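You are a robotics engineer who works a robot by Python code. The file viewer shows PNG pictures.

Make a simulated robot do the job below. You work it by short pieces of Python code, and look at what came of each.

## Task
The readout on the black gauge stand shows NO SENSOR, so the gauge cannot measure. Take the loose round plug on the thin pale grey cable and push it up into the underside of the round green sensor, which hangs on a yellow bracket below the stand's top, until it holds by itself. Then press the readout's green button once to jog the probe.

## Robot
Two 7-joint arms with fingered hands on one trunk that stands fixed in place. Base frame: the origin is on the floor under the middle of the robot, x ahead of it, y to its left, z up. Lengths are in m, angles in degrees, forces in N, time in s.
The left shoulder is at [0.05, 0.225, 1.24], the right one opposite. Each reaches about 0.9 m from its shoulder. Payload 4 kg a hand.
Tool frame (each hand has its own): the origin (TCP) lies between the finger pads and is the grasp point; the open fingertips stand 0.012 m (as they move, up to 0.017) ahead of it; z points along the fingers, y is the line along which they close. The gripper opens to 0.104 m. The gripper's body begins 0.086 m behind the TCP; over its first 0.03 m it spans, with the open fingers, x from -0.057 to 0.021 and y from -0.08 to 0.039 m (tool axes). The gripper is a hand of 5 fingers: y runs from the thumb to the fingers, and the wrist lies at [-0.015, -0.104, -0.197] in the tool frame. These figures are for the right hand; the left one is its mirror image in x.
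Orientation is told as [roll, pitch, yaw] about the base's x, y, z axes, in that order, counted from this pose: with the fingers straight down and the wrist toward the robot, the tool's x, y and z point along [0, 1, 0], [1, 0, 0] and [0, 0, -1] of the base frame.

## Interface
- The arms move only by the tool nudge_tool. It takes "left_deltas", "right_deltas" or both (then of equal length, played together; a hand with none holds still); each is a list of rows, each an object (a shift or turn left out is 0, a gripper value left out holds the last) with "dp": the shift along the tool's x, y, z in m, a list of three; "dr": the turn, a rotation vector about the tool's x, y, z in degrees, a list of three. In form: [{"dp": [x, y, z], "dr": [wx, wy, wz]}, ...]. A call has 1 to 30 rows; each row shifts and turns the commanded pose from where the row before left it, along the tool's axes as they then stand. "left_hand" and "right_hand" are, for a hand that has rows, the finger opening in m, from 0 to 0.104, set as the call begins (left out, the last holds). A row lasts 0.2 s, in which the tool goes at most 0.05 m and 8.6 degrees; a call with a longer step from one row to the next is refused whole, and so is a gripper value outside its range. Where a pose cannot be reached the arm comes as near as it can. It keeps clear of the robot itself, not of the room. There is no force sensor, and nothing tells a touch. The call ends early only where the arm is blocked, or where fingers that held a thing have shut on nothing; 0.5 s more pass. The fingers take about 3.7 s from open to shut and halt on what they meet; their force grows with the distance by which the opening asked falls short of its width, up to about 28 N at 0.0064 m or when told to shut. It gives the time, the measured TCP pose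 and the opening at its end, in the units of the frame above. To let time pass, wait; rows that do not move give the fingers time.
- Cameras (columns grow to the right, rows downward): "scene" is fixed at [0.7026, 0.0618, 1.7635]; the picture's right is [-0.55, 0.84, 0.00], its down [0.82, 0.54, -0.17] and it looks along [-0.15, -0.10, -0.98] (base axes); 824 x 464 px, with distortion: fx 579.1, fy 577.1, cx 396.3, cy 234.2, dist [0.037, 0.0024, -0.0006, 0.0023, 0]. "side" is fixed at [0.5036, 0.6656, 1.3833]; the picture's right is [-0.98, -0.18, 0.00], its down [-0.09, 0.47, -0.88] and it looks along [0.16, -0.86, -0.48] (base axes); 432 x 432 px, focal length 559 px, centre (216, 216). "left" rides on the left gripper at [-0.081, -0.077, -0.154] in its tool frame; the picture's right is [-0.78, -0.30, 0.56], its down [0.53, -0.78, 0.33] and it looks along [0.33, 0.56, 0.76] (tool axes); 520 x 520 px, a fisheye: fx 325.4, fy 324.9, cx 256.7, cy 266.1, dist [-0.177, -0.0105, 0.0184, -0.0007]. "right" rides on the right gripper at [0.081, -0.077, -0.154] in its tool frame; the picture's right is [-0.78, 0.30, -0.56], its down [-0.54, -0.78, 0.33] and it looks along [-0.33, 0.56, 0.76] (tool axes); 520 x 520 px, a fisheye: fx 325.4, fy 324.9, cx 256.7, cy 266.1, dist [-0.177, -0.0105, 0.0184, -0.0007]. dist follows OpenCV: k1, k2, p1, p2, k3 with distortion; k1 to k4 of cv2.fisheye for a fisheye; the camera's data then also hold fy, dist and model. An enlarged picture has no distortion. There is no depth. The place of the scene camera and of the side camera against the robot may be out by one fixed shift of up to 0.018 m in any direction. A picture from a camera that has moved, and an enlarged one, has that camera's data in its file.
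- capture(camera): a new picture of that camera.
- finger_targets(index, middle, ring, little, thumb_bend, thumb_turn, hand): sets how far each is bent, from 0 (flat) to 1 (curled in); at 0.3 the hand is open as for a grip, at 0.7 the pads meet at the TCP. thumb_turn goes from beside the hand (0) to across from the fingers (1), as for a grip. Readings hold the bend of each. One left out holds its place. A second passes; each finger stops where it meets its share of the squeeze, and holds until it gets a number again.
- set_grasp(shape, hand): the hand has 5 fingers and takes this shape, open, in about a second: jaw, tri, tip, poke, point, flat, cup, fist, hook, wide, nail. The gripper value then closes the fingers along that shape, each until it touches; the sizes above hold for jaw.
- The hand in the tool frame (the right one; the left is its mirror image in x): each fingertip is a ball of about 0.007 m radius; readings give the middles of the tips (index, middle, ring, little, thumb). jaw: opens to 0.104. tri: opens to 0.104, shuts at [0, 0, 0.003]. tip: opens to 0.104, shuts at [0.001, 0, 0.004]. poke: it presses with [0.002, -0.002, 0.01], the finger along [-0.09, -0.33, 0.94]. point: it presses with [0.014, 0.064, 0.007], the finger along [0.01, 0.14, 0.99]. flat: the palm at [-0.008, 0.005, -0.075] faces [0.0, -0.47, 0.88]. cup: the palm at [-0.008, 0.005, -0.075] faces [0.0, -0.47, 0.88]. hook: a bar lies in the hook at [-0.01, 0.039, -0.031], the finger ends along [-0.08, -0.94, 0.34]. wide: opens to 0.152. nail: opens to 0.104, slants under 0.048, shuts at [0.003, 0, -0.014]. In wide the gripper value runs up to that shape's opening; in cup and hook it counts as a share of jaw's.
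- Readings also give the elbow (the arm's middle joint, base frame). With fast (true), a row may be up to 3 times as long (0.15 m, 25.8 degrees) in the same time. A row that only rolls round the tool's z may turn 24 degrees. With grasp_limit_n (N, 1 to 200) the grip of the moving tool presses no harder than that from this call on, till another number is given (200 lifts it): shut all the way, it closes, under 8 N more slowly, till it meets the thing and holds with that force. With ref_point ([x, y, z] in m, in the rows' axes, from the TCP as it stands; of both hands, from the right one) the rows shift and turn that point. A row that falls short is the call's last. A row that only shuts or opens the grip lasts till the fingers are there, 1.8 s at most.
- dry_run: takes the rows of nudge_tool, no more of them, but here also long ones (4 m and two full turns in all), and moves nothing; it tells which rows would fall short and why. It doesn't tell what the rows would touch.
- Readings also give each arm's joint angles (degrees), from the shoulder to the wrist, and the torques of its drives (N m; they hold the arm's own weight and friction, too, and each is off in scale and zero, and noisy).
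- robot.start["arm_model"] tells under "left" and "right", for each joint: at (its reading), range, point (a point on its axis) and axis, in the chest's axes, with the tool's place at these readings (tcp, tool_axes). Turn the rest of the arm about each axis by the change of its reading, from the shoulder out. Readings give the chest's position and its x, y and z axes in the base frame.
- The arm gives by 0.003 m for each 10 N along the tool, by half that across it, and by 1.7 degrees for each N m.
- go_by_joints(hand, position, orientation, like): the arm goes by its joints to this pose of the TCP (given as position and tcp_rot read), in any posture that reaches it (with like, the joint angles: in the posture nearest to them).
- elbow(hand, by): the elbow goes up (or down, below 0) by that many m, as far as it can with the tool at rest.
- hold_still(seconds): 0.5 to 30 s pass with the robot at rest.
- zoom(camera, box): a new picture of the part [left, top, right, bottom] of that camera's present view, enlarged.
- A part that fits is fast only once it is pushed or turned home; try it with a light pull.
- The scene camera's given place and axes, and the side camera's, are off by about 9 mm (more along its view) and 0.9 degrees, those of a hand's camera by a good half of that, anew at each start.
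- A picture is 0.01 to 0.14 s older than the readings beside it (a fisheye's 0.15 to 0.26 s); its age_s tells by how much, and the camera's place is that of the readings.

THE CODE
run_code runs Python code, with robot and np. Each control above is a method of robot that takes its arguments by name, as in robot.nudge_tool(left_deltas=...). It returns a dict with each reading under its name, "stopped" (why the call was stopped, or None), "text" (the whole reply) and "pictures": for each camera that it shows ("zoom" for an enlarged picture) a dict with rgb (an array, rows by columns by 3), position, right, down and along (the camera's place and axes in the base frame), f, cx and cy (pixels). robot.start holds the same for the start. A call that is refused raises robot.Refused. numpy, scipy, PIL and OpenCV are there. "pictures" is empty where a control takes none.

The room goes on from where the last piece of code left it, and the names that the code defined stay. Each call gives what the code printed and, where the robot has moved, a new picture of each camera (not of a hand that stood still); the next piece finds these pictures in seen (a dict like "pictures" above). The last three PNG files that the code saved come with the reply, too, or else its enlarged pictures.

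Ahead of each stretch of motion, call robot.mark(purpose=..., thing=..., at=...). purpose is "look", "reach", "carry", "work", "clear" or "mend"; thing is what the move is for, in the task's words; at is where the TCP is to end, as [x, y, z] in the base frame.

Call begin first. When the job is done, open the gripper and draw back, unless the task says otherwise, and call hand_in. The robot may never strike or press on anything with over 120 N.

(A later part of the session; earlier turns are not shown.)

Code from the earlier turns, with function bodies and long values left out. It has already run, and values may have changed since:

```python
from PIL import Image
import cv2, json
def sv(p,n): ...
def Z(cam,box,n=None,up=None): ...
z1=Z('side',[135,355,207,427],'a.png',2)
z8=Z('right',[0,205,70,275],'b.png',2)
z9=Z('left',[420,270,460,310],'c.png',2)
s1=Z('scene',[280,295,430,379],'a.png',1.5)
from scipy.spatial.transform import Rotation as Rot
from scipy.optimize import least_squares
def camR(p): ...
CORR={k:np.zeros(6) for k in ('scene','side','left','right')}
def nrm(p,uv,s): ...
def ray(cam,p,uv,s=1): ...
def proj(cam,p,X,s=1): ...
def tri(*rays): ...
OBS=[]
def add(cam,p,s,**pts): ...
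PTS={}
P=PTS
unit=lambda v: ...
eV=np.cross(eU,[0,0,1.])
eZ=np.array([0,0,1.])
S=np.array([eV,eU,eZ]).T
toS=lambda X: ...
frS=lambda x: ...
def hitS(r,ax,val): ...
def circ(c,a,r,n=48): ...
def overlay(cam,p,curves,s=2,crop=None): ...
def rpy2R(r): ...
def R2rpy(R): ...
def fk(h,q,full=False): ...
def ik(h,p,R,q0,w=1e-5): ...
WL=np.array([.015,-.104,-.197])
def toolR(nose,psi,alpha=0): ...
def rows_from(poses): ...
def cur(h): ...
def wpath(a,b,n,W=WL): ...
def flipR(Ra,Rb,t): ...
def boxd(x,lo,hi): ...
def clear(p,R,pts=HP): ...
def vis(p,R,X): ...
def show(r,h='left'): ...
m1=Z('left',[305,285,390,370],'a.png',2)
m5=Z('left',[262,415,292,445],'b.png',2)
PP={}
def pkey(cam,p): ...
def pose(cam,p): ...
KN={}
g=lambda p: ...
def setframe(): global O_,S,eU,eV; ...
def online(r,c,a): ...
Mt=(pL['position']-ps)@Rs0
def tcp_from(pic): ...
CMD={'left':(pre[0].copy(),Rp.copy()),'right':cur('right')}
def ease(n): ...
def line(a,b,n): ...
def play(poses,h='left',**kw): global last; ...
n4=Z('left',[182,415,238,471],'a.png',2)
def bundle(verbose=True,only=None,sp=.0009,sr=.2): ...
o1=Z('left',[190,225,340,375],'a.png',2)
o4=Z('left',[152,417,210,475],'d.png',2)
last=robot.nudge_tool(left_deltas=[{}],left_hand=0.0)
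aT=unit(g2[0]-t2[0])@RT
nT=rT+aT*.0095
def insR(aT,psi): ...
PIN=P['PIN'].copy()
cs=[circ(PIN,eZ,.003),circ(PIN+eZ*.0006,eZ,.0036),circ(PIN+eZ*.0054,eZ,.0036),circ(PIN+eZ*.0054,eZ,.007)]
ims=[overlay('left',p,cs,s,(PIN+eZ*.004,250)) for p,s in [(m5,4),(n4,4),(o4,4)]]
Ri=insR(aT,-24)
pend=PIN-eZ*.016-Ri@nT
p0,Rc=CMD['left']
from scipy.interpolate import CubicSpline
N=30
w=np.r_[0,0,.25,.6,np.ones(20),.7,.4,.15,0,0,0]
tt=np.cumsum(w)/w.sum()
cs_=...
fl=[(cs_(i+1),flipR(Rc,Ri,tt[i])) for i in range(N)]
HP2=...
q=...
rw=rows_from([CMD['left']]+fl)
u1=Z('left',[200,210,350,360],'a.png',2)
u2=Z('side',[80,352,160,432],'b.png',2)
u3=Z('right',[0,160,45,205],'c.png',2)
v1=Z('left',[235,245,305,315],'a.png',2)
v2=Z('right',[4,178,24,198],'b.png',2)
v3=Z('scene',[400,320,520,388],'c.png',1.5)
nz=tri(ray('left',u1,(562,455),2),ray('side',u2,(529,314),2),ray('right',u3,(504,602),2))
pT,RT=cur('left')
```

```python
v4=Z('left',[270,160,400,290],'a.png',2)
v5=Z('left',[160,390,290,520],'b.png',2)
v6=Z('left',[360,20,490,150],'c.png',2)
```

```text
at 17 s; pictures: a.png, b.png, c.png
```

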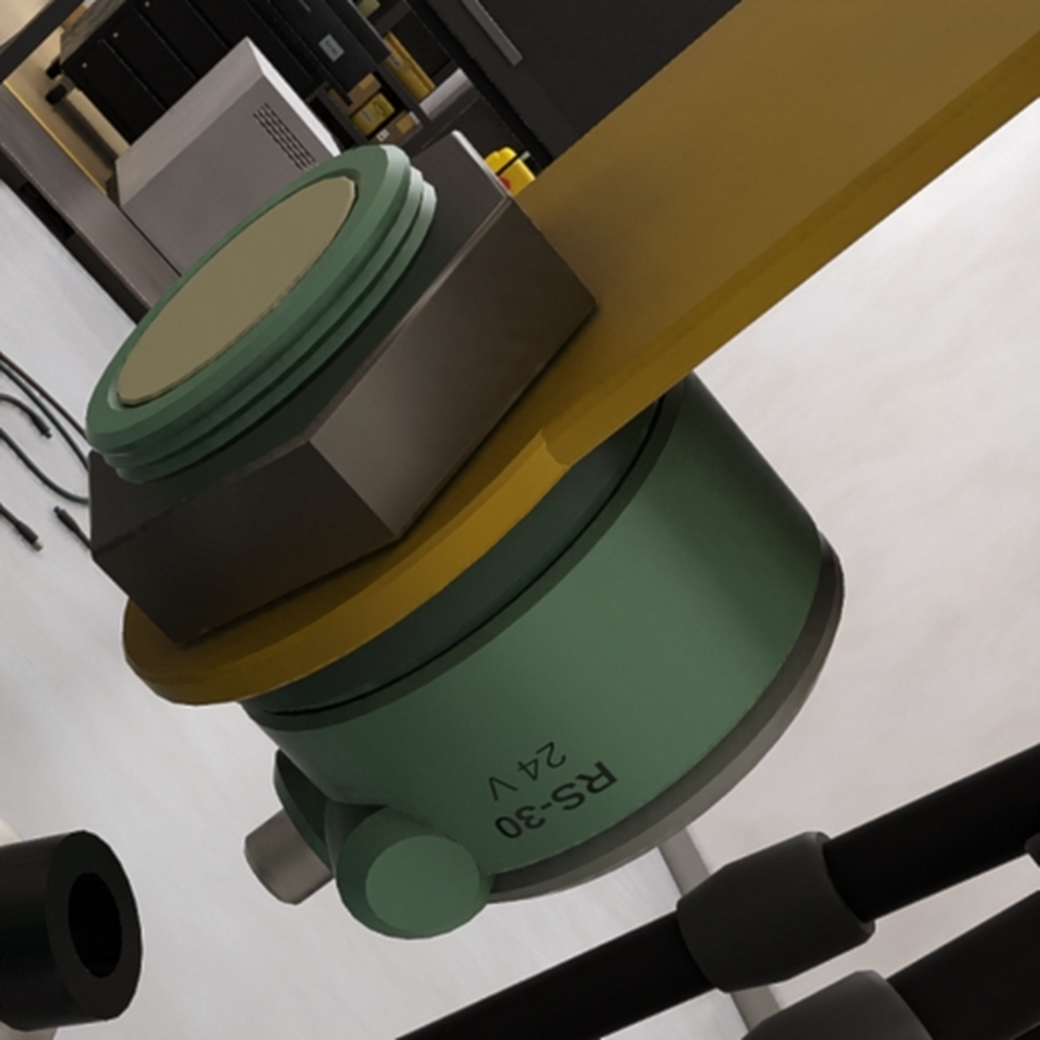

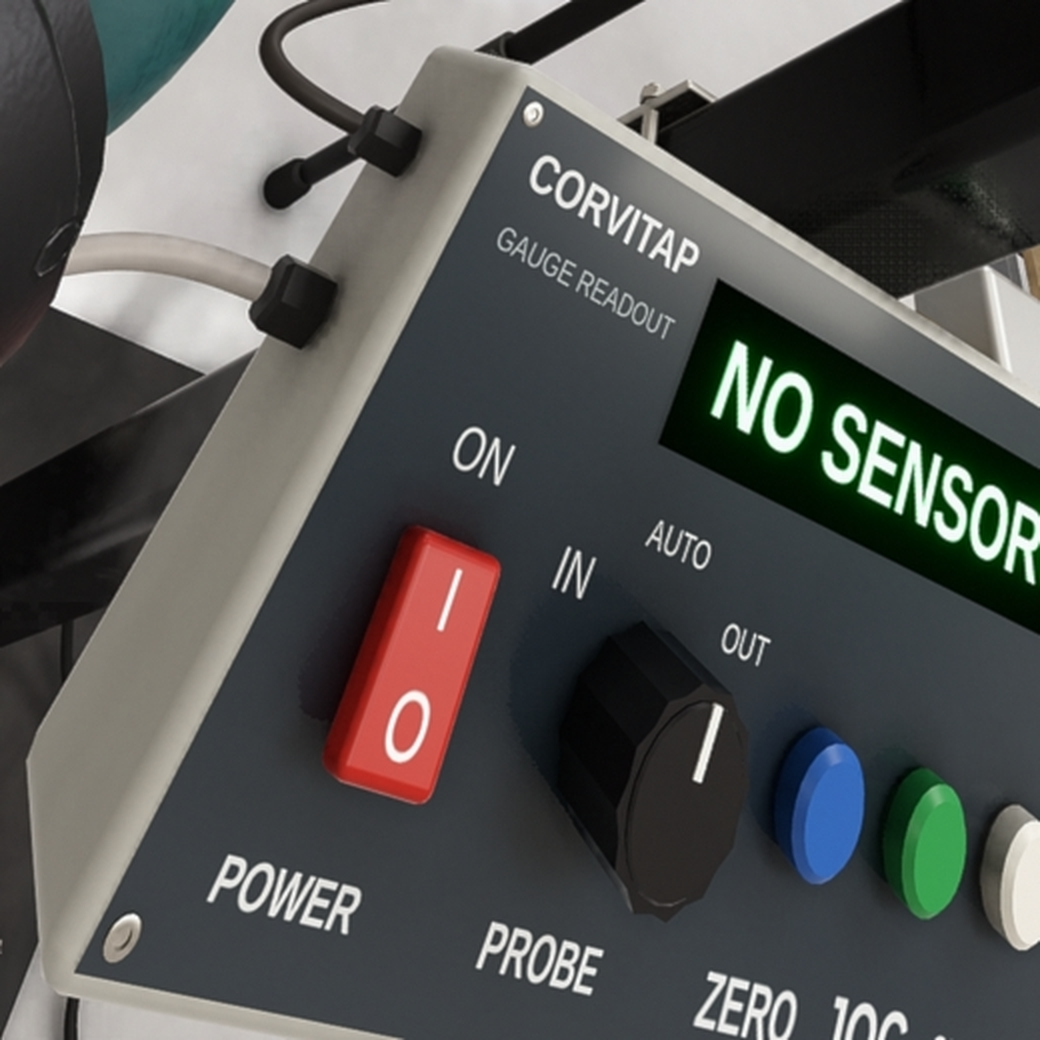

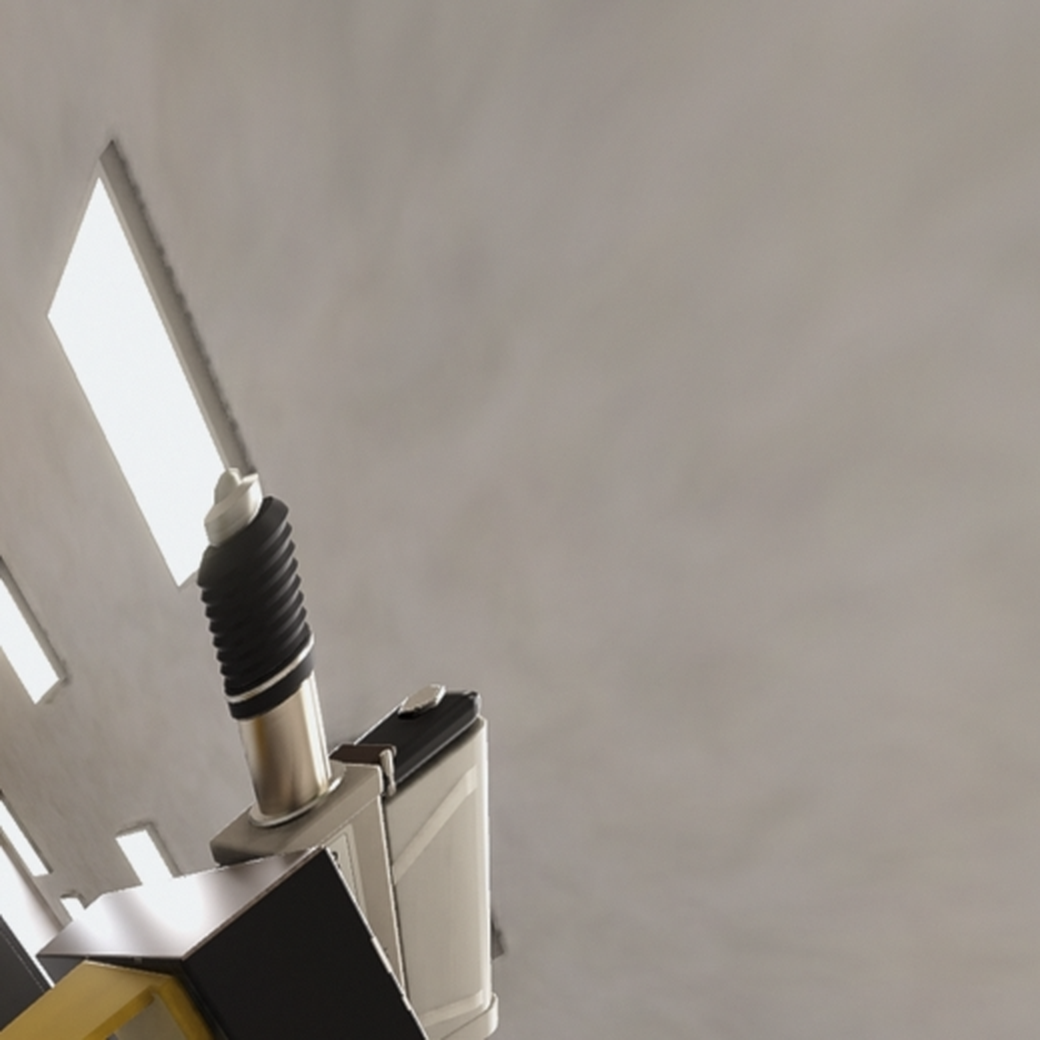

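```python
add('left',v4,2,FC=(237,292),N1=(511,197),N2=(308,440),N3=(92,553),N4=(91,451),PIN=(268,872),Z0=(509,827),BS=(422,883))
add('left',v5,2,A=(533,114),B=(121,937),O=(407,726),DA=(718,279),DB=(659,444),Km=(708,743),Bl=(826,812),G=(932,851))
add('left',v6,2,T1=(327,848),T1b=(184,958))
add('left',m5,2,Z0=(252,477),BS=(357,448));add('left',n4,2,Z0=(512,264),BS=(602,237));add('left',o4,2,Z0=(532,261),BS=(617,235))
add('left',v1,2,NZ1=(689,485));add('side',u2,2,NZ1=(529,314));add('right',v2,2,NZ1=(546,538))
OBS[:]=[(o[:4]+(o[4]*3,) if (o[3] in('N1','N2','N3','N4','PIN','FC') and o[1] is v4) else o) for o in OBS]
bundle(only=['A','B','G','FC','PIN','T1','NZ1']);setframe()
print('PIN',toS(P['PIN']),'FC',toS(P['FC']),'NZ',toS(P['NZ1']))
def fitplug(sil,rim,x0,rfree=True):
    # sil: (cam,pic,s,uv,rname) rays tangent to cylinder ; rim: (cam,pic,s,uv,hname,rname) rays through circle
    names=list(DIM);d0=np.array([DIM[k] for k in names])
    S_=[(ray(c,p,uv,s),r) for c,p,s,uv,r in sil];R_=[(ray(c,p,uv,s),h,r) for c,p,s,uv,h,r in rim]
    def f(v):
        c=v[:3];a=unit([v[3],v[4],1]);D=dict(zip(names,v[5:]));D['0']=0;out=[]
        for (t,d),r in S_: out.append(abs(unit(np.cross(d,a))@(c-t))-D[r])
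        for (t,d),h,r in R_:
            cc=c-a*D[h];X=t+d*((cc-t)@a)/(d@a)
            if r=='0': out+=list(np.cross(cc-t,d)*2);continue
            e=unit(X-cc);nn=unit(np.cross(np.cross(a,e),d));out.append((np.linalg.norm(X-cc)-D[r])*abs(nn@e))
        return np.r_[np.array(out)/.00015,(v[5:]-d0)/(.001 if rfree else .00003)]
    s=least_squares(f,np.r_[x0,0,0,d0],loss='soft_l1',x_scale=np.r_[[.001]*3,.05,.05,[.001]*len(d0)])
    sd=np.sqrt(np.diag(np.linalg.inv(s.jac.T@s.jac)))
    print('rms',np.sqrt((s.fun**2).mean()).round(2),'sd',(sd[:3]*1000).round(2),np.degrees(sd[3:5]).round(2))
    return s.x[:3],unit([s.x[3],s.x[4],1]),dict(zip(names,s.x[5:]))
DIM=dict(rn=.007,rb=.0039,rr=.0101,hn=.0067,hk=.017)
L=lambda cam,p,s,pts,*a:[(cam,p,s,uv)+a for uv in pts]
sil=L('left',v1,2,[(560,333),(650,315),(620,675),(700,661)],'rn')+L('left',v1,2,[(320,301),(370,290),(400,780)],'rr')+L('side',u2,2,[(580,350),(462,350)],'rn')+L('side',u2,2,[(589,440),(419,420)],'rr')
rim=L('left',v1,2,[(689,485)],'0','0')+L('side',u2,2,[(529,314)],'0','0')+L('right',v2,2,[(546,538)],'0','0')+L('left',v1,2,[(668,312),(600,430),(775,530),(718,659),(738,378),(640,590)],'0','rn')+L('left',v1,2,[(640,455),(738,510),(680,389),(700,582)],'0','rb')+L('left',v1,2,[(448,470),(470,365),(490,620),(560,680)],'hn','rn')+L('left',v1,2,[(201,490),(238,350),(222,630),(300,748)],'hk','rr')+L('side',u2,2,[(520,479),(470,468),(560,474)],'hk','rr')
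c1,a1,D=fitplug(sil,rim,P['NZ1']);print(c1,a1,{k:round(v,5) for k,v in D.items()});DIM.update(D)
print('stand',toS(c1),a1@S,np.degrees(np.arccos(a1[2])),'tool',(c1-pT)@RT,a1@RT)
def plugc(c,a): return [circ(c-a*h,a,r) for h,r in [(0,DIM['rn']),(0,DIM['rb']),(DIM['hn'],DIM['rn']),(DIM['hk'],DIM['rr']),(.0263,.0105),(.0424,.0093),(.053,.009)]]
ims=[overlay(c,p,plugc(c1,a1),s,(c1-a1*.02,350)) for c,p,s in [('left',u1,2),('side',u2,3),('right',v2,3)]]
Image.fromarray(np.hstack(ims)).save('a.png')
```

```text
scene [ 9.2841 -3.7544 -4.9526] [ 0.1813 -0.6812 -0.1474]
side [ 6.0423  8.897  -7.835 ] [ 0.2555  0.1098 -0.019 ]
left [  1.9944   7.2841 -11.1712] [ 0.2654 -0.03   -0.3015]
right [ 3.4415  0.705  -7.741 ] [ 0.0454  0.1464 -0.0956]
left [-1.157  -0.1326  2.6526] [ 0.1488  0.0999 -0.9672]
left [ 0.8709  0.4057 -0.9785] [-0.0675 -0.0475  0.077 ]
left [ 0.9301 -1.3578  0.6495] [ 0.018  -0.0815  0.0194]
left [-0.233  -0.2276 -0.0918] [0.0246 0.0035 0.0765]
left [-0.2377  2.5116 -2.1893] [-0.0346  0.0169  0.1133]
right [ 0.0737 -0.0514  0.0712] [0.0081 0.0588 0.0337]
right [ 0.1962  0.1146 -0.2726] [ 0.0067 -0.0114 -0.0653]
A [0.7185 0.0974 0.7099] [0.5 0.5 0.5] 
B [0.6384 0.0424 0.6537] [0.5 0.5 0.6] 
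FC [0.7144 0.1738 0.8546] [0.5 0.6 0.6] 
G [ 0.7504 -0.0709  0.677 ] [0.6 0.7 0.7] 
NZ1 [0.7139 0.1428 0.8176] [0.5 0.5 0.6] 
PIN [0.7369 0.141  0.8246] [0.6 0.6 0.6] 
T1 [0.6971 0.1469 0.9411] [0.5 0.6 0.7] 
rms 0.5778881131594114 [('side', 'NZ1', array([-0.4, -2.1]))]
PIN [ 0.0311 -0.0256  0.8246] FC [0.0287 0.0142 0.8546] NZ [ 0.0123 -0.0122  0.8176]
rms 1.15 sd [0.06 0.05 0.06] [0.55 0.44]
[0.7139 0.1428 0.8176] [-0.1222 -0.4365  0.8914] {'rn': np.float64(0.00729), 'rb': np.float64(0.00406), 'rr': np.float64(0.01068), 'hn': np.float64(0.00715), 'hk': np.float64(0.01733)}
stand [ 0.0123 -0.0121  0.8176] [-0.3295 -0.3112  0.8914] 26.952178454045878 tool [-0.0376 -0.01   -0.0278] [-0.9064 -0.4219 -0.0218]
at 17 s; pictures: none, as the robot has not moved
```

```python
Image.fromarray(np.hstack(ims)).resize((1680,560)).save('a.png')
T=lambda X:(X-pT)@RT
J={}
J['iPIPcap']=tri(ray('right',v2,(342,437),2),ray('side',u2,(421,586),2),ray('left',u1,(232,257),2))
J['iDIPcap']=tri(ray('right',v2,(648,473),2),ray('side',u2,(336,483),2))
J['tIPcap']=tri(ray('right',v2,(689,660),2),ray('left',u1,(345,665),2))
J['tMCP']=tri(ray('right',v2,(480,850),2),ray('side',u2,(800,510),2),ray('scene',v3,(436,362),1.5))
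for k,v in J.items(): print(k,T(v[0]),v[1])
def hitT(r,ax,val):
    t,d=r;a=T(t);b=d@RT;return a+b*(val-a[ax])/b[ax]
print('mPIP',hitT(ray('side',u2,(343,764),2),0,-.001),'ringPIP',hitT(ray('right',v2,(420,645),2),0,.018))
cT,aT=T(c1),a1@RT
for h in(0,.017,.026,.034,.042,.053,.064): print(h,cT-aT*h)
w1=Z('left',[140,215,260,335],'b.png',2)
im=np.array(Image.open('b.png')).astype(float)/255;Image.fromarray((im**.5*255).astype(np.uint8)).save('b.png')
```

```text
iPIPcap [-0.0196  0.0203 -0.0347] [0.16, 0.29, 0.38]
iDIPcap [-0.0184  0.0112 -0.0109] [0.1, 0.1]
tIPcap [-0.0089 -0.0102 -0.0188] [0.17, 0.17]
tMCP [-0.0017 -0.0282 -0.0501] [1.6, 1.71, 0.32]
mPIP [-0.001   0.034  -0.0311] ringPIP [ 0.018   0.0158 -0.0365]
0 [-0.0376 -0.01   -0.0278]
0.017 [-0.0222 -0.0028 -0.0274]
0.026 [-0.0141  0.001  -0.0272]
0.034 [-0.0068  0.0044 -0.027 ]
0.042 [ 0.0004  0.0077 -0.0269]
0.053 [ 0.0104  0.0124 -0.0266]
0.064 [ 0.0204  0.017  -0.0264]
at 17 s; pictures: a.png, b.png
```

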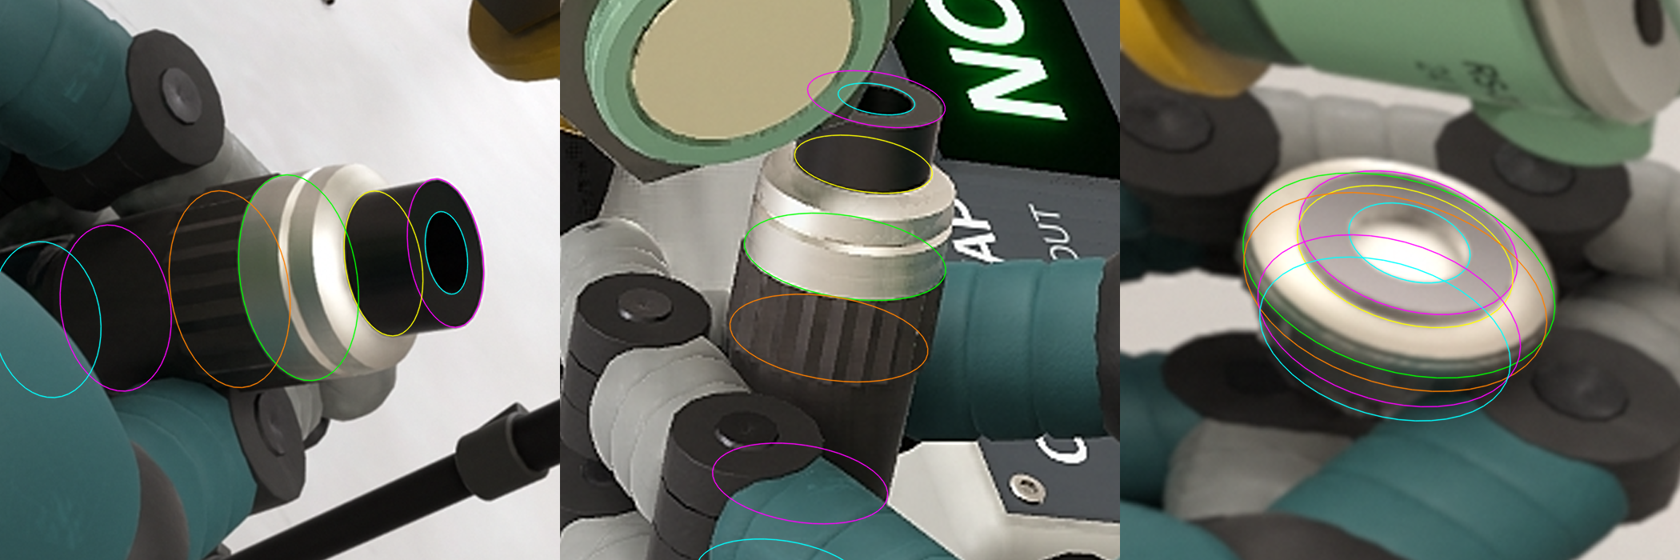

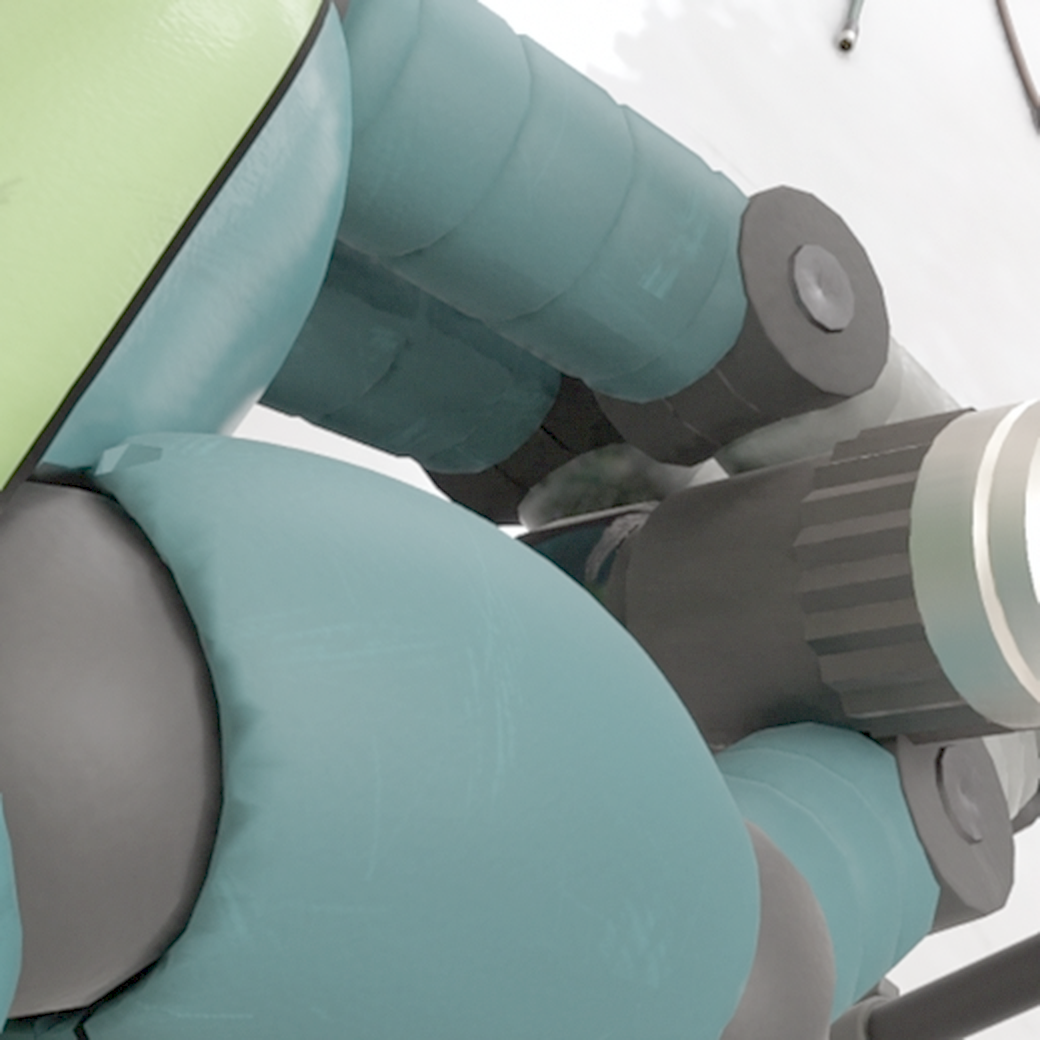

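```python
def gam(p,n,up=2,g=.55):
    im=cv2.resize(p['rgb'],None,fx=up,fy=up,interpolation=cv2.INTER_CUBIC).astype(float)/255;Image.fromarray((im**g*255).astype(np.uint8)).save(n)
w2=Z('left',[195,232,300,337]);gam(w2,'a.png')
w3=Z('side',[105,372,155,422]);gam(w3,'b.png',2.5);print(w3['f'],u2['f'])
top=tri(ray('side',z1,(322,255),2),ray('left',z9,(495,208),2),ray('scene',s1,(968,317),1.5),ray('right',z8,(567,477),2),ray('left',m1,(110,642),2))
ring=tri(ray('side',z1,(380,515),2),ray('left',z9,(570,310),2),ray('scene',s1,(956,295),1.5),ray('right',z8,(615,562),2),ray('left',m1,(672,335),2))
pr=ring[0];pa=unit(top[0]-ring[0])
for nm,a,b in [('nose',(728,201),(820,358)),('nose0',(652,241),(750,394)),('ring',(612,221),(750,438)),('band',(572,240),(707,466)),('kn0',(519,267),(660,491)),('kn1',(422,318),(555,540)),('body0',(421,332),(547,541)),('body',(270,422),(382,620)),('dome',(170,482),(285,670))]:
    A_,B_=online(ray('left',m1,a,2),pr,pa),online(ray('left',m1,b,2),pr,pa);print(nm,np.round((np.array(A_)+B_)*500,2))
```

```text
4829.5 3018.5
nose [-9.42  7.11]
nose0 [-2.85  7.14]
ring [-0.98 10.12]
band [ 2.89 10.43]
kn0 [ 7.52 10.53]
kn1 [16.91 10.44]
body0 [17.57  9.84]
body [33.    9.35]
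dome [43.03  9.15]
at 17 s; pictures: a.png, b.png
```

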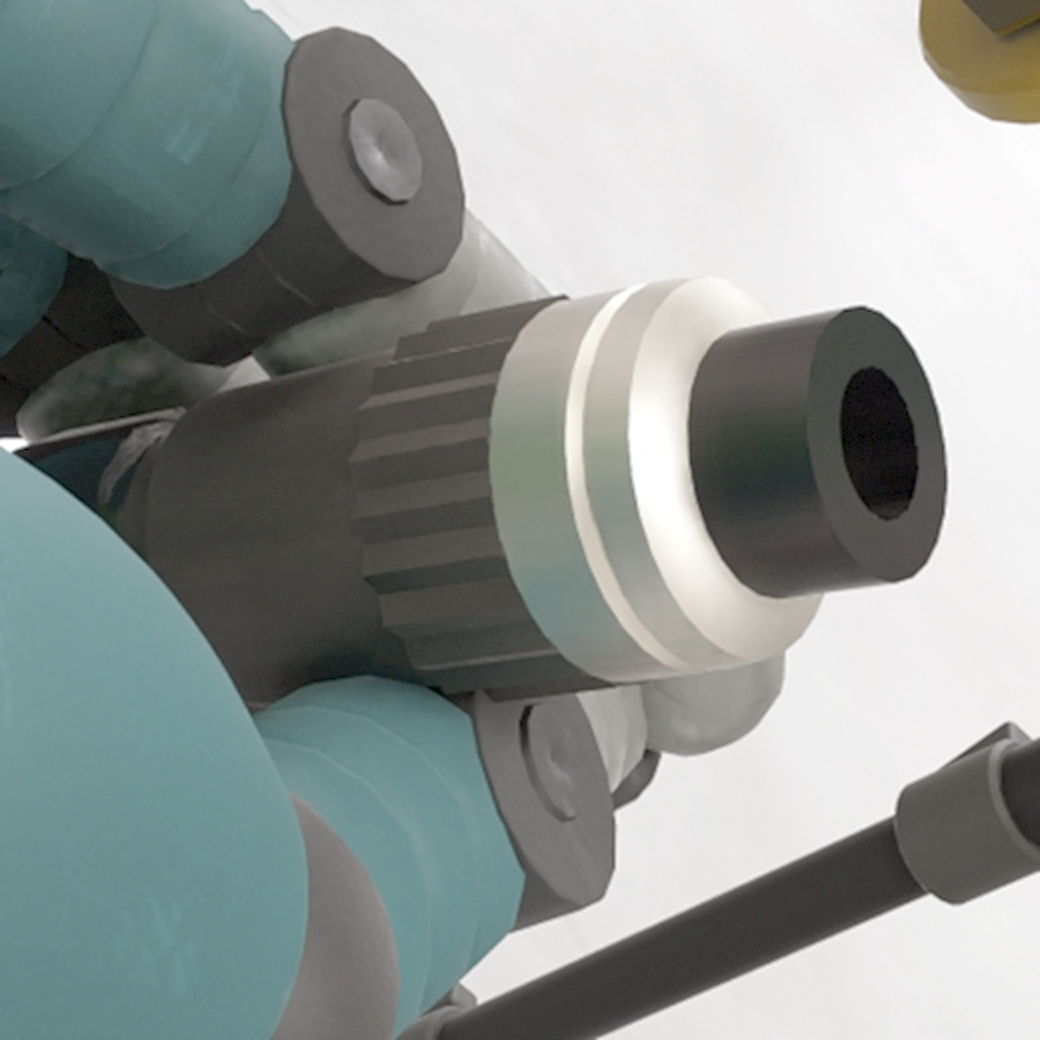

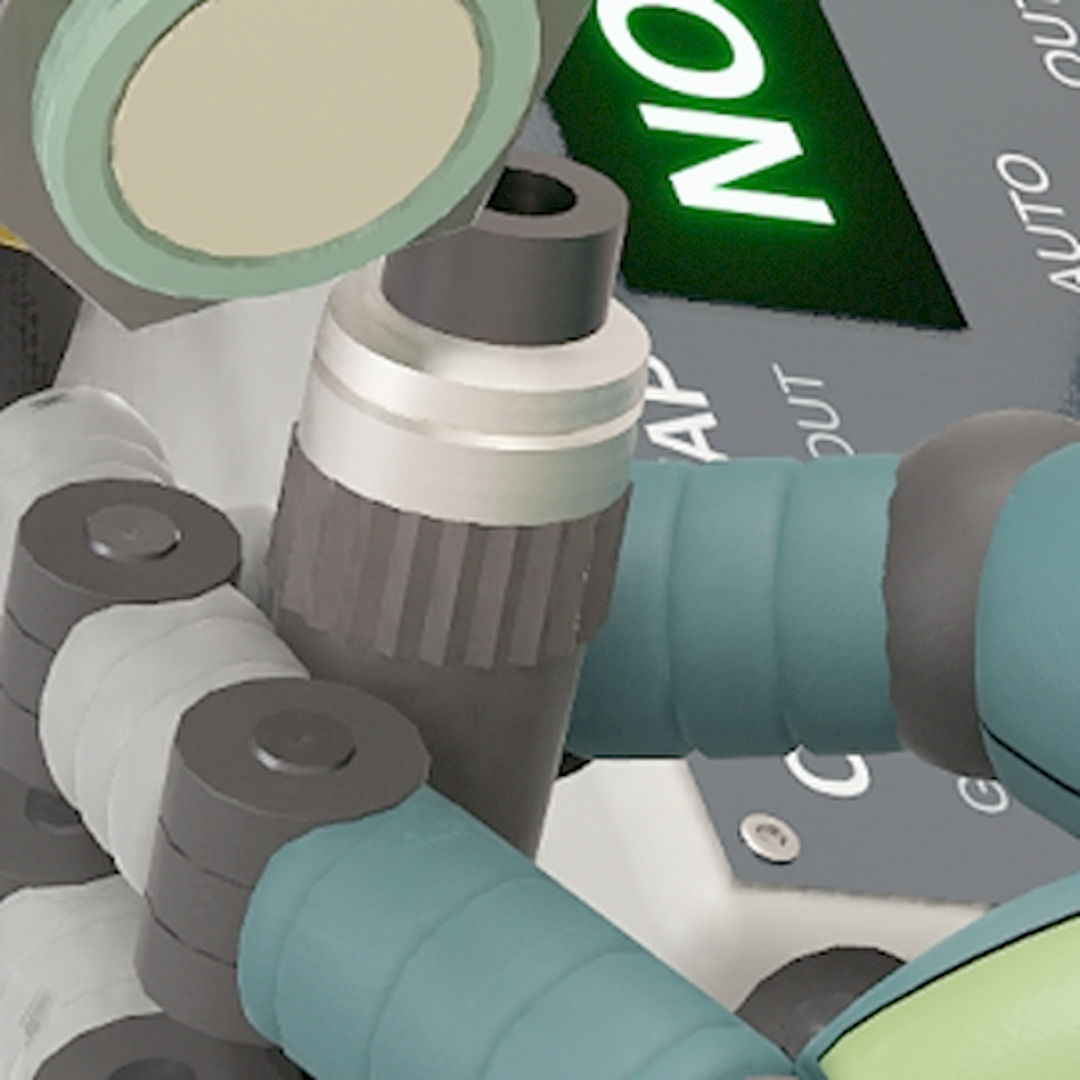

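```python
DIM=dict(rn=.00712,rb=.00395,rr=.0104,rk=.0107,r32=.0097,r42=.00935,rd=.00915,hn=.0066,hk=.0169,he=.0263,hb=.0424)
def fitplug(sil,rim,x0,sd_=.0002,so=.0007,a0=None):
    names=list(DIM);d0=np.array([DIM[k] for k in names]);nd=len(d0)
    S_=[(c,ray(c,p,uv,s),r) for c,p,s,uv,r in sil];R_=[(c,ray(c,p,uv,s),h,r) for c,p,s,uv,h,r in rim]
    def f(v):
        a=unit([v[3],v[4],1]);D=dict(zip(names,v[5:5+nd]));D['0']=0;out=[]
        C=dict(left=v[:3],side=v[:3]+v[5+nd:8+nd],right=v[:3]+v[8+nd:])
        for cam,(t,d),r in S_: out.append(abs(unit(np.cross(d,a))@(C[cam]-t))-D[r])
        for cam,(t,d),h,r in R_:
            cc=C[cam]-a*D[h];X=t+d*((cc-t)@a)/(d@a)
            if r=='0': out+=list(np.cross(cc-t,d));continue
            e=unit(X-cc);nn=unit(np.cross(np.cross(a,e),d));out.append((np.linalg.norm(X-cc)-D[r])*abs(nn@e))
        return np.r_[np.array(out)/.00012,(v[5:5+nd]-d0)/sd_,v[5+nd:]/so]
    s=least_squares(f,np.r_[x0,0,0,d0,np.zeros(6)],loss='soft_l1',x_scale=np.r_[[.001]*3,.05,.05,[.001]*(nd+6)])
    sd=np.sqrt(np.diag(np.linalg.inv(s.jac.T@s.jac)))
    print('rms',np.sqrt((s.fun**2).mean()).round(2),'sd',(sd[:3]*1000).round(2),np.degrees(sd[3:5]).round(2),'offs',(s.x[5+nd:]*1000).round(2))
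    return s.x[:3],unit([s.x[3],s.x[4],1]),dict(zip(names,s.x[5:5+nd]))
W=lambda pts,*a:L('left',w2,2,pts,*a);Sd=lambda pts,*a:L('side',w3,2.5,pts,*a)
silL=W([(780,320),(840,308),(830,591),(885,583)],'rn')+W([(580,296),(610,290),(630,682)],'rr')+W([(440,319),(550,296),(510,698),(600,688)],'rk')+W([(230,388)],'r42')+W([(350,360)],'r32')+W([(100,426)],'rd')
rimL=W([(878,443)],'0','0')+W([(862,307),(806,410),(946,480),(900,581)],'0','rn')+W([(840,420),(917,470),(872,367),(890,519)],'0','rb')+W([(689,430),(705,355),(725,550),(780,598)],'hn','rn')+W([(489,440),(520,335),(505,565),(560,650)],'hk','rr')+W([(351,460),(352,518),(364,577),(360,405)],'he','rk')+W([(147,520),(160,455),(190,410),(158,570)],'hb','r42')
silS=Sd([(626,240),(615,285),(385,265)],'rn')+Sd([(636,440),(308,390)],'rr')+Sd([(631,500),(611,610),(293,430),(270,560)],'rk')+Sd([(575,690)],'r32')+Sd([(538,850)],'r42')
rimS=Sd([(513,191)],'0','0')+Sd([(628,210),(520,237),(580,236),(540,152)],'0','rn')+Sd([(520,344),(450,333),(580,335)],'hn','rn')+Sd([(520,526),(420,514),(590,512),(340,487)],'hk','rr')+Sd([(480,667),(435,663),(523,668),(385,655)],'he','rk')
rimR=L('right',v2,2,[(546,538)],'0','0')
for nm,a,b in[('L',silL,rimL),('S',silS,rimS+rimR),('all',silL+silS,rimL+rimS+rimR)]:
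    c1,a1,D=fitplug(a,b,P['NZ1']);print(nm,c1,a1,'tool',T(c1),a1@RT)
print({k:round(float(v)*1000,2) for k,v in D.items()})
ims=[overlay(c,p,plugc(c1,a1),s,(c1-a1*.02,350)) for c,p,s in [('left',u1,2),('side',u2,3)]]
Image.fromarray(np.hstack(ims)).save('e.png')
```

```text
rms 6.91 sd [1.72 0.3  0.67] [3.07 0.29] offs [0. 0. 0. 0. 0. 0.]
L [0.7094 0.1421 0.8192] [-0.0131 -0.4411  0.8974] tool [-0.039  -0.0124 -0.0317] [-0.9209 -0.3818  0.0789]
rms 0.62 sd [0.56 0.63 0.81] [0.32 0.86] offs [ 0.02  0.1   0.07 -0.02 -0.1  -0.07]
S [0.714  0.143  0.8175] [-0.1138 -0.4355  0.893 ] tool [-0.0375 -0.0098 -0.0278] [-0.9085 -0.4176 -0.0148]
rms 8.32 sd [0.76 0.14 0.3 ] [0.32 0.24] offs [-1.76  7.2  -0.07 -0.47  0.15 -0.06]
all [0.7145 0.1428 0.8174] [-0.1143 -0.4475  0.887 ] tool [-0.0375 -0.0097 -0.0272] [-0.9033 -0.4289 -0.0098]
{'rn': 7.32, 'rb': 4.02, 'rr': 10.45, 'rk': 10.73, 'r32': 9.54, 'r42': 9.23, 'rd': 8.45, 'hn': 6.75, 'hk': 17.88, 'he': 27.96, 'hb': 42.95}
at 17 s; pictures: e.png
```

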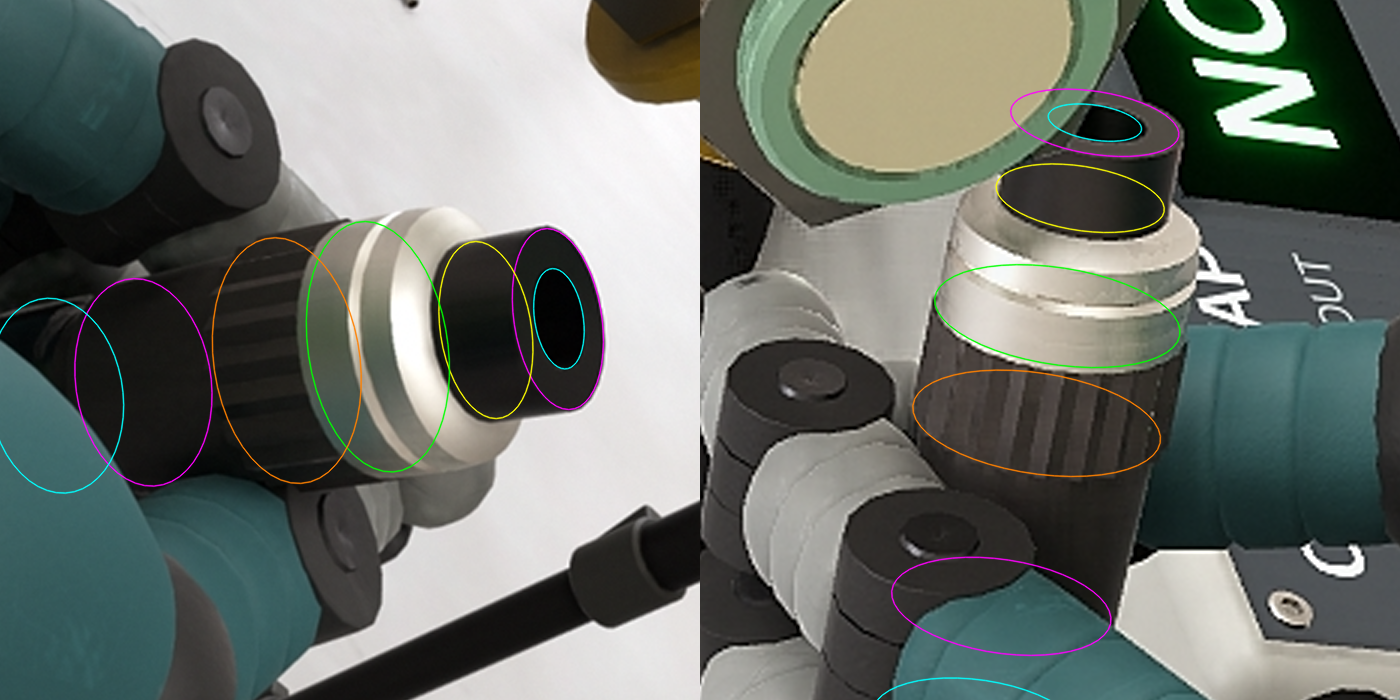

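```python
def resid(sil,rim,c,a,D):
    D=dict(D);D['0']=0
    for cam,p,s,uv,r in sil:
        t,d=ray(cam,p,uv,s);print(r,uv,round((abs(unit(np.cross(d,a))@(c-t))-D[r])*1000,2),end='; ')
    print()
    for cam,p,s,uv,h,r in rim:
        t,d=ray(cam,p,uv,s);cc=circ(c-a*D[h],a,D[r],720);print(h,r,uv,round(np.linalg.norm(np.cross(cc-t,d),axis=1).min()*1000,2),end='; ')
    print()
resid(silL,rimL,c1,a1,DIM)
for z in (u1,v1,w2): print({a:(b if a!='rgb' else b.shape) for a,b in z.items()})
Image.fromarray(overlay('left',w2,plugc(c1,a1),2)).save('f.png')
```

```text
rn (780, 320) 0.19; rn (840, 308) 0.25; rn (830, 591) 0.21; rn (885, 583) 0.15; rr (580, 296) 0.2; rr (610, 290) 0.2; rr (630, 682) 0.54; rk (440, 319) 0.13; rk (550, 296) 0.21; rk (510, 698) 0.4; rk (600, 688) 0.39; r42 (230, 388) -0.17; r32 (350, 360) -0.21; rd (100, 426) -0.79; 
0 0 (878, 443) 0.09; 0 rn (862, 307) 0.13; 0 rn (806, 410) 0.17; 0 rn (946, 480) 0.05; 0 rn (900, 581) 0.14; 0 rb (840, 420) 0.07; 0 rb (917, 470) 0.04; 0 rb (872, 367) 0.11; 0 rb (890, 519) 0.04; hn rn (689, 430) 0.58; hn rn (705, 355) 0.56; hn rn (725, 550) 0.23; hn rn (780, 598) 0.32; hk rr (489, 440) 0.72; hk rr (520, 335) 0.52; hk rr (505, 565) 0.88; hk rr (560, 650) 0.63; he rk (351, 460) 0.52; he rk (352, 518) 0.59; he rk (364, 577) 0.66; he rk (360, 405) 0.51; hb r42 (147, 520) 0.58; hb r42 (160, 455) 0.39; hb r42 (190, 410) 0.1; hb r42 (158, 570) 0.26; 
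{'position': array([0.5752, 0.1301, 0.8729]), 'right': array([ 0.4456, -0.5449,  0.7102]), 'down': array([-0.0528, -0.8081, -0.5868]), 'along': array([ 0.8936,  0.224 , -0.3889]), 'f': 1038.2, 'cx': 192.7, 'cy': 190.2, 'age_s': 0.241, 'rgb': (520, 520, 3)}
{'position': array([0.5752, 0.1301, 0.8729]), 'right': array([ 0.4456, -0.5449,  0.7102]), 'down': array([-0.0528, -0.8081, -0.5868]), 'along': array([ 0.8936,  0.224 , -0.3889]), 'f': 1939.9, 'cx': 178.1, 'cy': 174.0, 'age_s': 0.241, 'rgb': (520, 520, 3)}
{'position': array([0.5752, 0.1301, 0.8729]), 'right': array([ 0.4456, -0.5449,  0.7102]), 'down': array([-0.0528, -0.8081, -0.5868]), 'along': array([ 0.8936,  0.224 , -0.3889]), 'f': 1546.4, 'cx': 306.7, 'cy': 166.7, 'age_s': 0.241, 'rgb': (520, 520, 3)}
at 17 s; pictures: f.png
```

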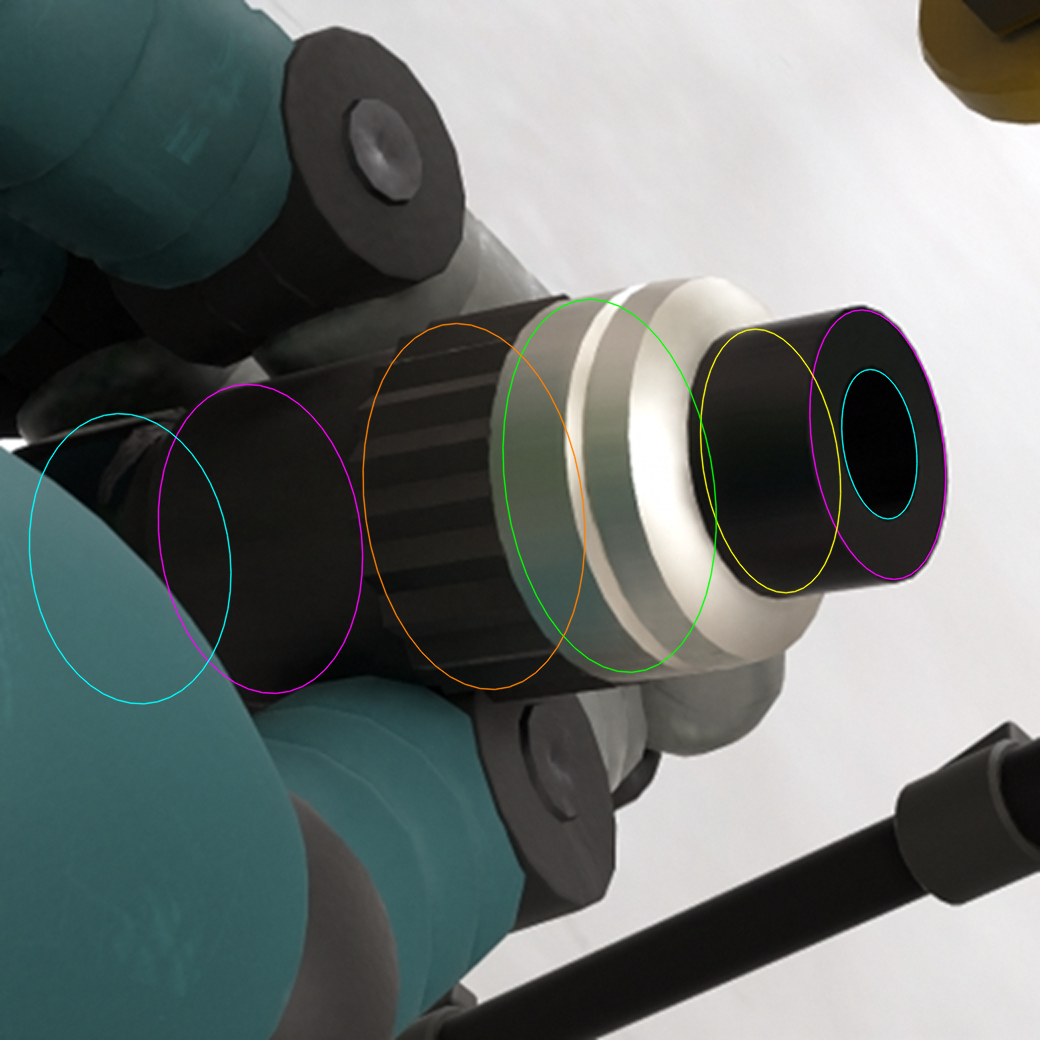

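```python
INT={k:np.zeros(3) for k in CORR}   # scale, cx, cy (normalised)
def ray(cam,p,uv,s=1):
    R,t=pose(cam,p);k=INT[cam];d=R@np.r_[(nrm(p,uv,s)-k[1:])/(1+k[0]),1];return t,d/np.linalg.norm(d)
def proj(cam,p,X,s=1):
    R,t=pose(cam,p);q=(np.atleast_2d(X)-t)@R;k=INT[cam];x=q[:,:2]/q[:,2:]*(1+k[0])+k[1:]
    return np.c_[(x[:,0]*p['f']+p['cx'])*s-.5,(x[:,1]*p['f']+p['cy'])*s-.5]
def bundle(verbose=True,only=None,sp=.001,sr=.2,si=(.02,.01,.01)):
    names=sorted({o[3] for o in OBS if sum(1 for q in OBS if q[3]==o[3])>1}|set(KN))
    cams=list(CORR)
    for n in names:
        if n not in PTS:
            if n in KN: PTS[n]=KN[n];continue
            rs=[]
            for cam,p,x,k,sg in OBS:
                if k==n:
                    R,t=pose(cam,p);d=R@np.r_[x,1];rs.append((t,d/np.linalg.norm(d)))
            PTS[n]=tri(*rs)[0]
    obs=[o for o in OBS if o[3] in names]
    keys=sorted({pkey(o[0],o[1]) for o in obs}-{None})
    kw=np.array([4. if k==pkey('left',m1) else 1. for k in keys])[:,None]
    Rs=np.array([camR(o[1]) for o in obs]);ts=np.array([o[1]['position'] for o in obs]);xs=np.array([o[2] for o in obs]);sg=np.array([o[4] for o in obs])
    ci=[cams.index(o[0]) for o in obs];ki=[keys.index(pkey(o[0],o[1])) if pkey(o[0],o[1]) else -1 for o in obs];ni=[names.index(o[3]) for o in obs]
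    n1_=27+6*len(keys);n0=n1_+12;RF={c:camR(robot.start['pictures'][c]) for c in cams}
    def f(v):
        C=v[:24].reshape(4,6);sh=v[24:27];K=np.vstack([v[27:n1_].reshape(-1,6),np.zeros(6)]);X=v[n0:].reshape(-1,3);I=v[n1_:n0].reshape(4,3)
        c=C[ci]+K[ki];R=Rs@Rot.from_rotvec(c[:,3:]).as_matrix();t=ts+np.einsum('nij,nj->ni',Rs,c[:,:3])
        q=np.einsum('ni,nij->nj',X[ni]-t,R);r=[((q[:,:2]/q[:,2:]*(1+I[ci][:,:1])+I[ci][:,1:]-xs)/sg[:,None]).ravel()]
        for i,cn in enumerate(cams):
            if cn in('scene','side'): r+=[(C[i,:3]-RF[cn].T@sh)/np.array([.005,.005,.008]),C[i,3:]/np.radians(.55)]
            else: r+=[C[i,:3]/np.array([.003,.003,.005]),C[i,3:]/np.radians(.35)]
        r+=[sh/.009,(K[:-1,:3]/sp/kw**.5).ravel(),(K[:-1,3:]/np.radians(sr)/kw).ravel(),(I/np.array(si)).ravel()]
        zs=np.array([X[names.index(n)][2] for n in('T1','T2','T3','T4')]); r+=[(zs-zs.mean())/.0002]
        r+=[(X[names.index(n)]-KN[n])/.001 for n in KN]
        return np.concatenate(r)
    v0=np.r_[np.concatenate([CORR[c] for c in cams]),np.zeros(3),np.concatenate([PP.get(k,np.zeros(6)) for k in keys]),np.concatenate([INT[c] for c in cams]),np.concatenate([PTS[n] for n in names])]
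    s=least_squares(f,v0,loss='soft_l1',f_scale=3,x_scale=0.01)
    for i,c in enumerate(cams): CORR[c]=s.x[6*i:6*i+6];INT[c]=s.x[n1_+3*i:n1_+3*i+3]
    for i,k in enumerate(keys): PP[k]=s.x[27+6*i:33+6*i]
    for i,n in enumerate(names): PTS[n]=s.x[n0+3*i:n0+3+3*i]
    if verbose:
        cov=np.linalg.inv(s.jac.T@s.jac); sd=np.sqrt(np.diag(cov))
        for c in cams: print(c,CORR[c][:3]*1000,np.degrees(CORR[c][3:]),INT[c])
        for k in keys: print(k[0],PP[k][:3]*1000,np.degrees(PP[k][3:]))
        for i,n in enumerate(names):
            if only is None or n in only: print(n,PTS[n],(sd[n0+3*i:n0+3+3*i]*1000).round(1),(PTS[n]-KN[n])*1000 if n in KN else '')
        r=s.fun[:2*len(obs)].reshape(-1,2)
        print('cost',s.cost,'rms',np.sqrt((r**2).mean()),[(o[0],o[3],e.round(1)) for o,e in zip(obs,r) if np.abs(e).max()>2])
for si in[(1e-5,)*3,(.02,.01,.01)]:
    bundle(only=['A','G','FC','PIN','T1','NZ1'],si=si);print('PIN-NZ',(P['PIN']-P['NZ1'])*1000)
setframe()
```

```text
scene [ 8.683  -3.3842 -5.0499] [ 0.2082 -0.65   -0.1303] [-0.  0. -0.]
side [ 5.3202  9.2272 -7.4969] [ 0.2751  0.1507 -0.0441] [-0. -0.  0.]
left [  2.0595   7.2828 -11.3854] [ 0.2215 -0.0338 -0.2342] [ 0.  0. -0.]
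right [ 3.6276  0.8701 -7.2156] [ 0.0386  0.1166 -0.0799] [-0. -0. -0.]
left [-2.3463  0.1678  2.937 ] [ 0.2527  0.2865 -1.122 ]
left [ 0.613   0.3758 -0.6061] [-0.014   0.0022 -0.015 ]
left [ 0.742  -1.4648  1.0844] [ 0.0544 -0.0489 -0.0718]
left [-0.3307 -0.4125  0.0747] [0.0674 0.0195 0.0308]
left [-0.2234  2.5415 -1.7671] [-0.0523 -0.0018  0.0445]
right [ 0.086  -0.0649  0.0812] [0.0093 0.0545 0.0336]
right [ 0.2892  0.1613 -0.3435] [ 0.0033 -0.0165 -0.0598]
A [0.7185 0.0973 0.7098] [0.5 0.5 0.5] 
FC [0.7145 0.1737 0.8544] [0.5 0.6 0.6] 
G [ 0.7503 -0.0711  0.6769] [0.6 0.7 0.7] 
NZ1 [0.714  0.1427 0.8174] [0.5 0.5 0.6] 
PIN [0.7369 0.1409 0.8245] [0.6 0.5 0.6] 
T1 [0.6972 0.1468 0.9408] [0.5 0.6 0.7] 
cost 74.91521843571005 rms 0.5687892940992088 [('side', 'NZ1', array([-0.4, -2. ]))]
PIN-NZ [22.9068 -1.8251  7.0176]
scene [ 8.2852 -2.101   6.8614] [ 0.2608 -0.4367 -0.1646] [-0.0188  0.0036  0.0014]
side [ 4.8743  9.4794 -2.2587] [ 0.0332 -0.0631  0.0059] [-0.0082 -0.0046  0.0055]
left [  2.383    7.0354 -11.9281] [ 0.2471  0.0177 -0.1975] [-0.0024  0.0028 -0.0002]
right [ 1.3129  0.8736 -5.268 ] [ 0.1724  0.183  -0.0032] [-0.0101 -0.0089 -0.0049]
left [-2.8031  0.2227  2.6926] [ 0.2937  0.3683 -1.1256]
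left [ 0.6747  0.4177 -0.6794] [-0.0017  0.0431  0.0006]
left [ 0.9133 -1.3694  1.0622] [ 0.0644 -0.0123 -0.051 ]
left [-0.6602 -0.4074 -0.0174] [ 0.0575 -0.0257  0.0033]
left [ 0.0036  2.2422 -1.4546] [-0.0596 -0.022   0.0473]
right [ 0.0994 -0.0935  0.0862] [0.0168 0.06   0.0454]
right [ 0.045   0.1905 -0.2863] [ 0.0389 -0.0009 -0.0464]
A [0.7188 0.0975 0.7097] [0.5 0.5 0.5] 
FC [0.7147 0.1741 0.855 ] [0.6 0.6 0.7] 
G [ 0.751  -0.072   0.6762] [0.7 0.8 0.7] 
NZ1 [0.7142 0.143  0.8179] [0.6 0.5 0.7] 
PIN [0.7371 0.1412 0.8249] [0.7 0.6 0.7] 
T1 [0.6973 0.1469 0.9417] [0.5 0.6 0.9] 
cost 69.39614145999093 rms 0.5500631873251263 []
PIN-NZ [22.9057 -1.8381  7.0336]
at 17 s; pictures: none, as the robot has not moved
```

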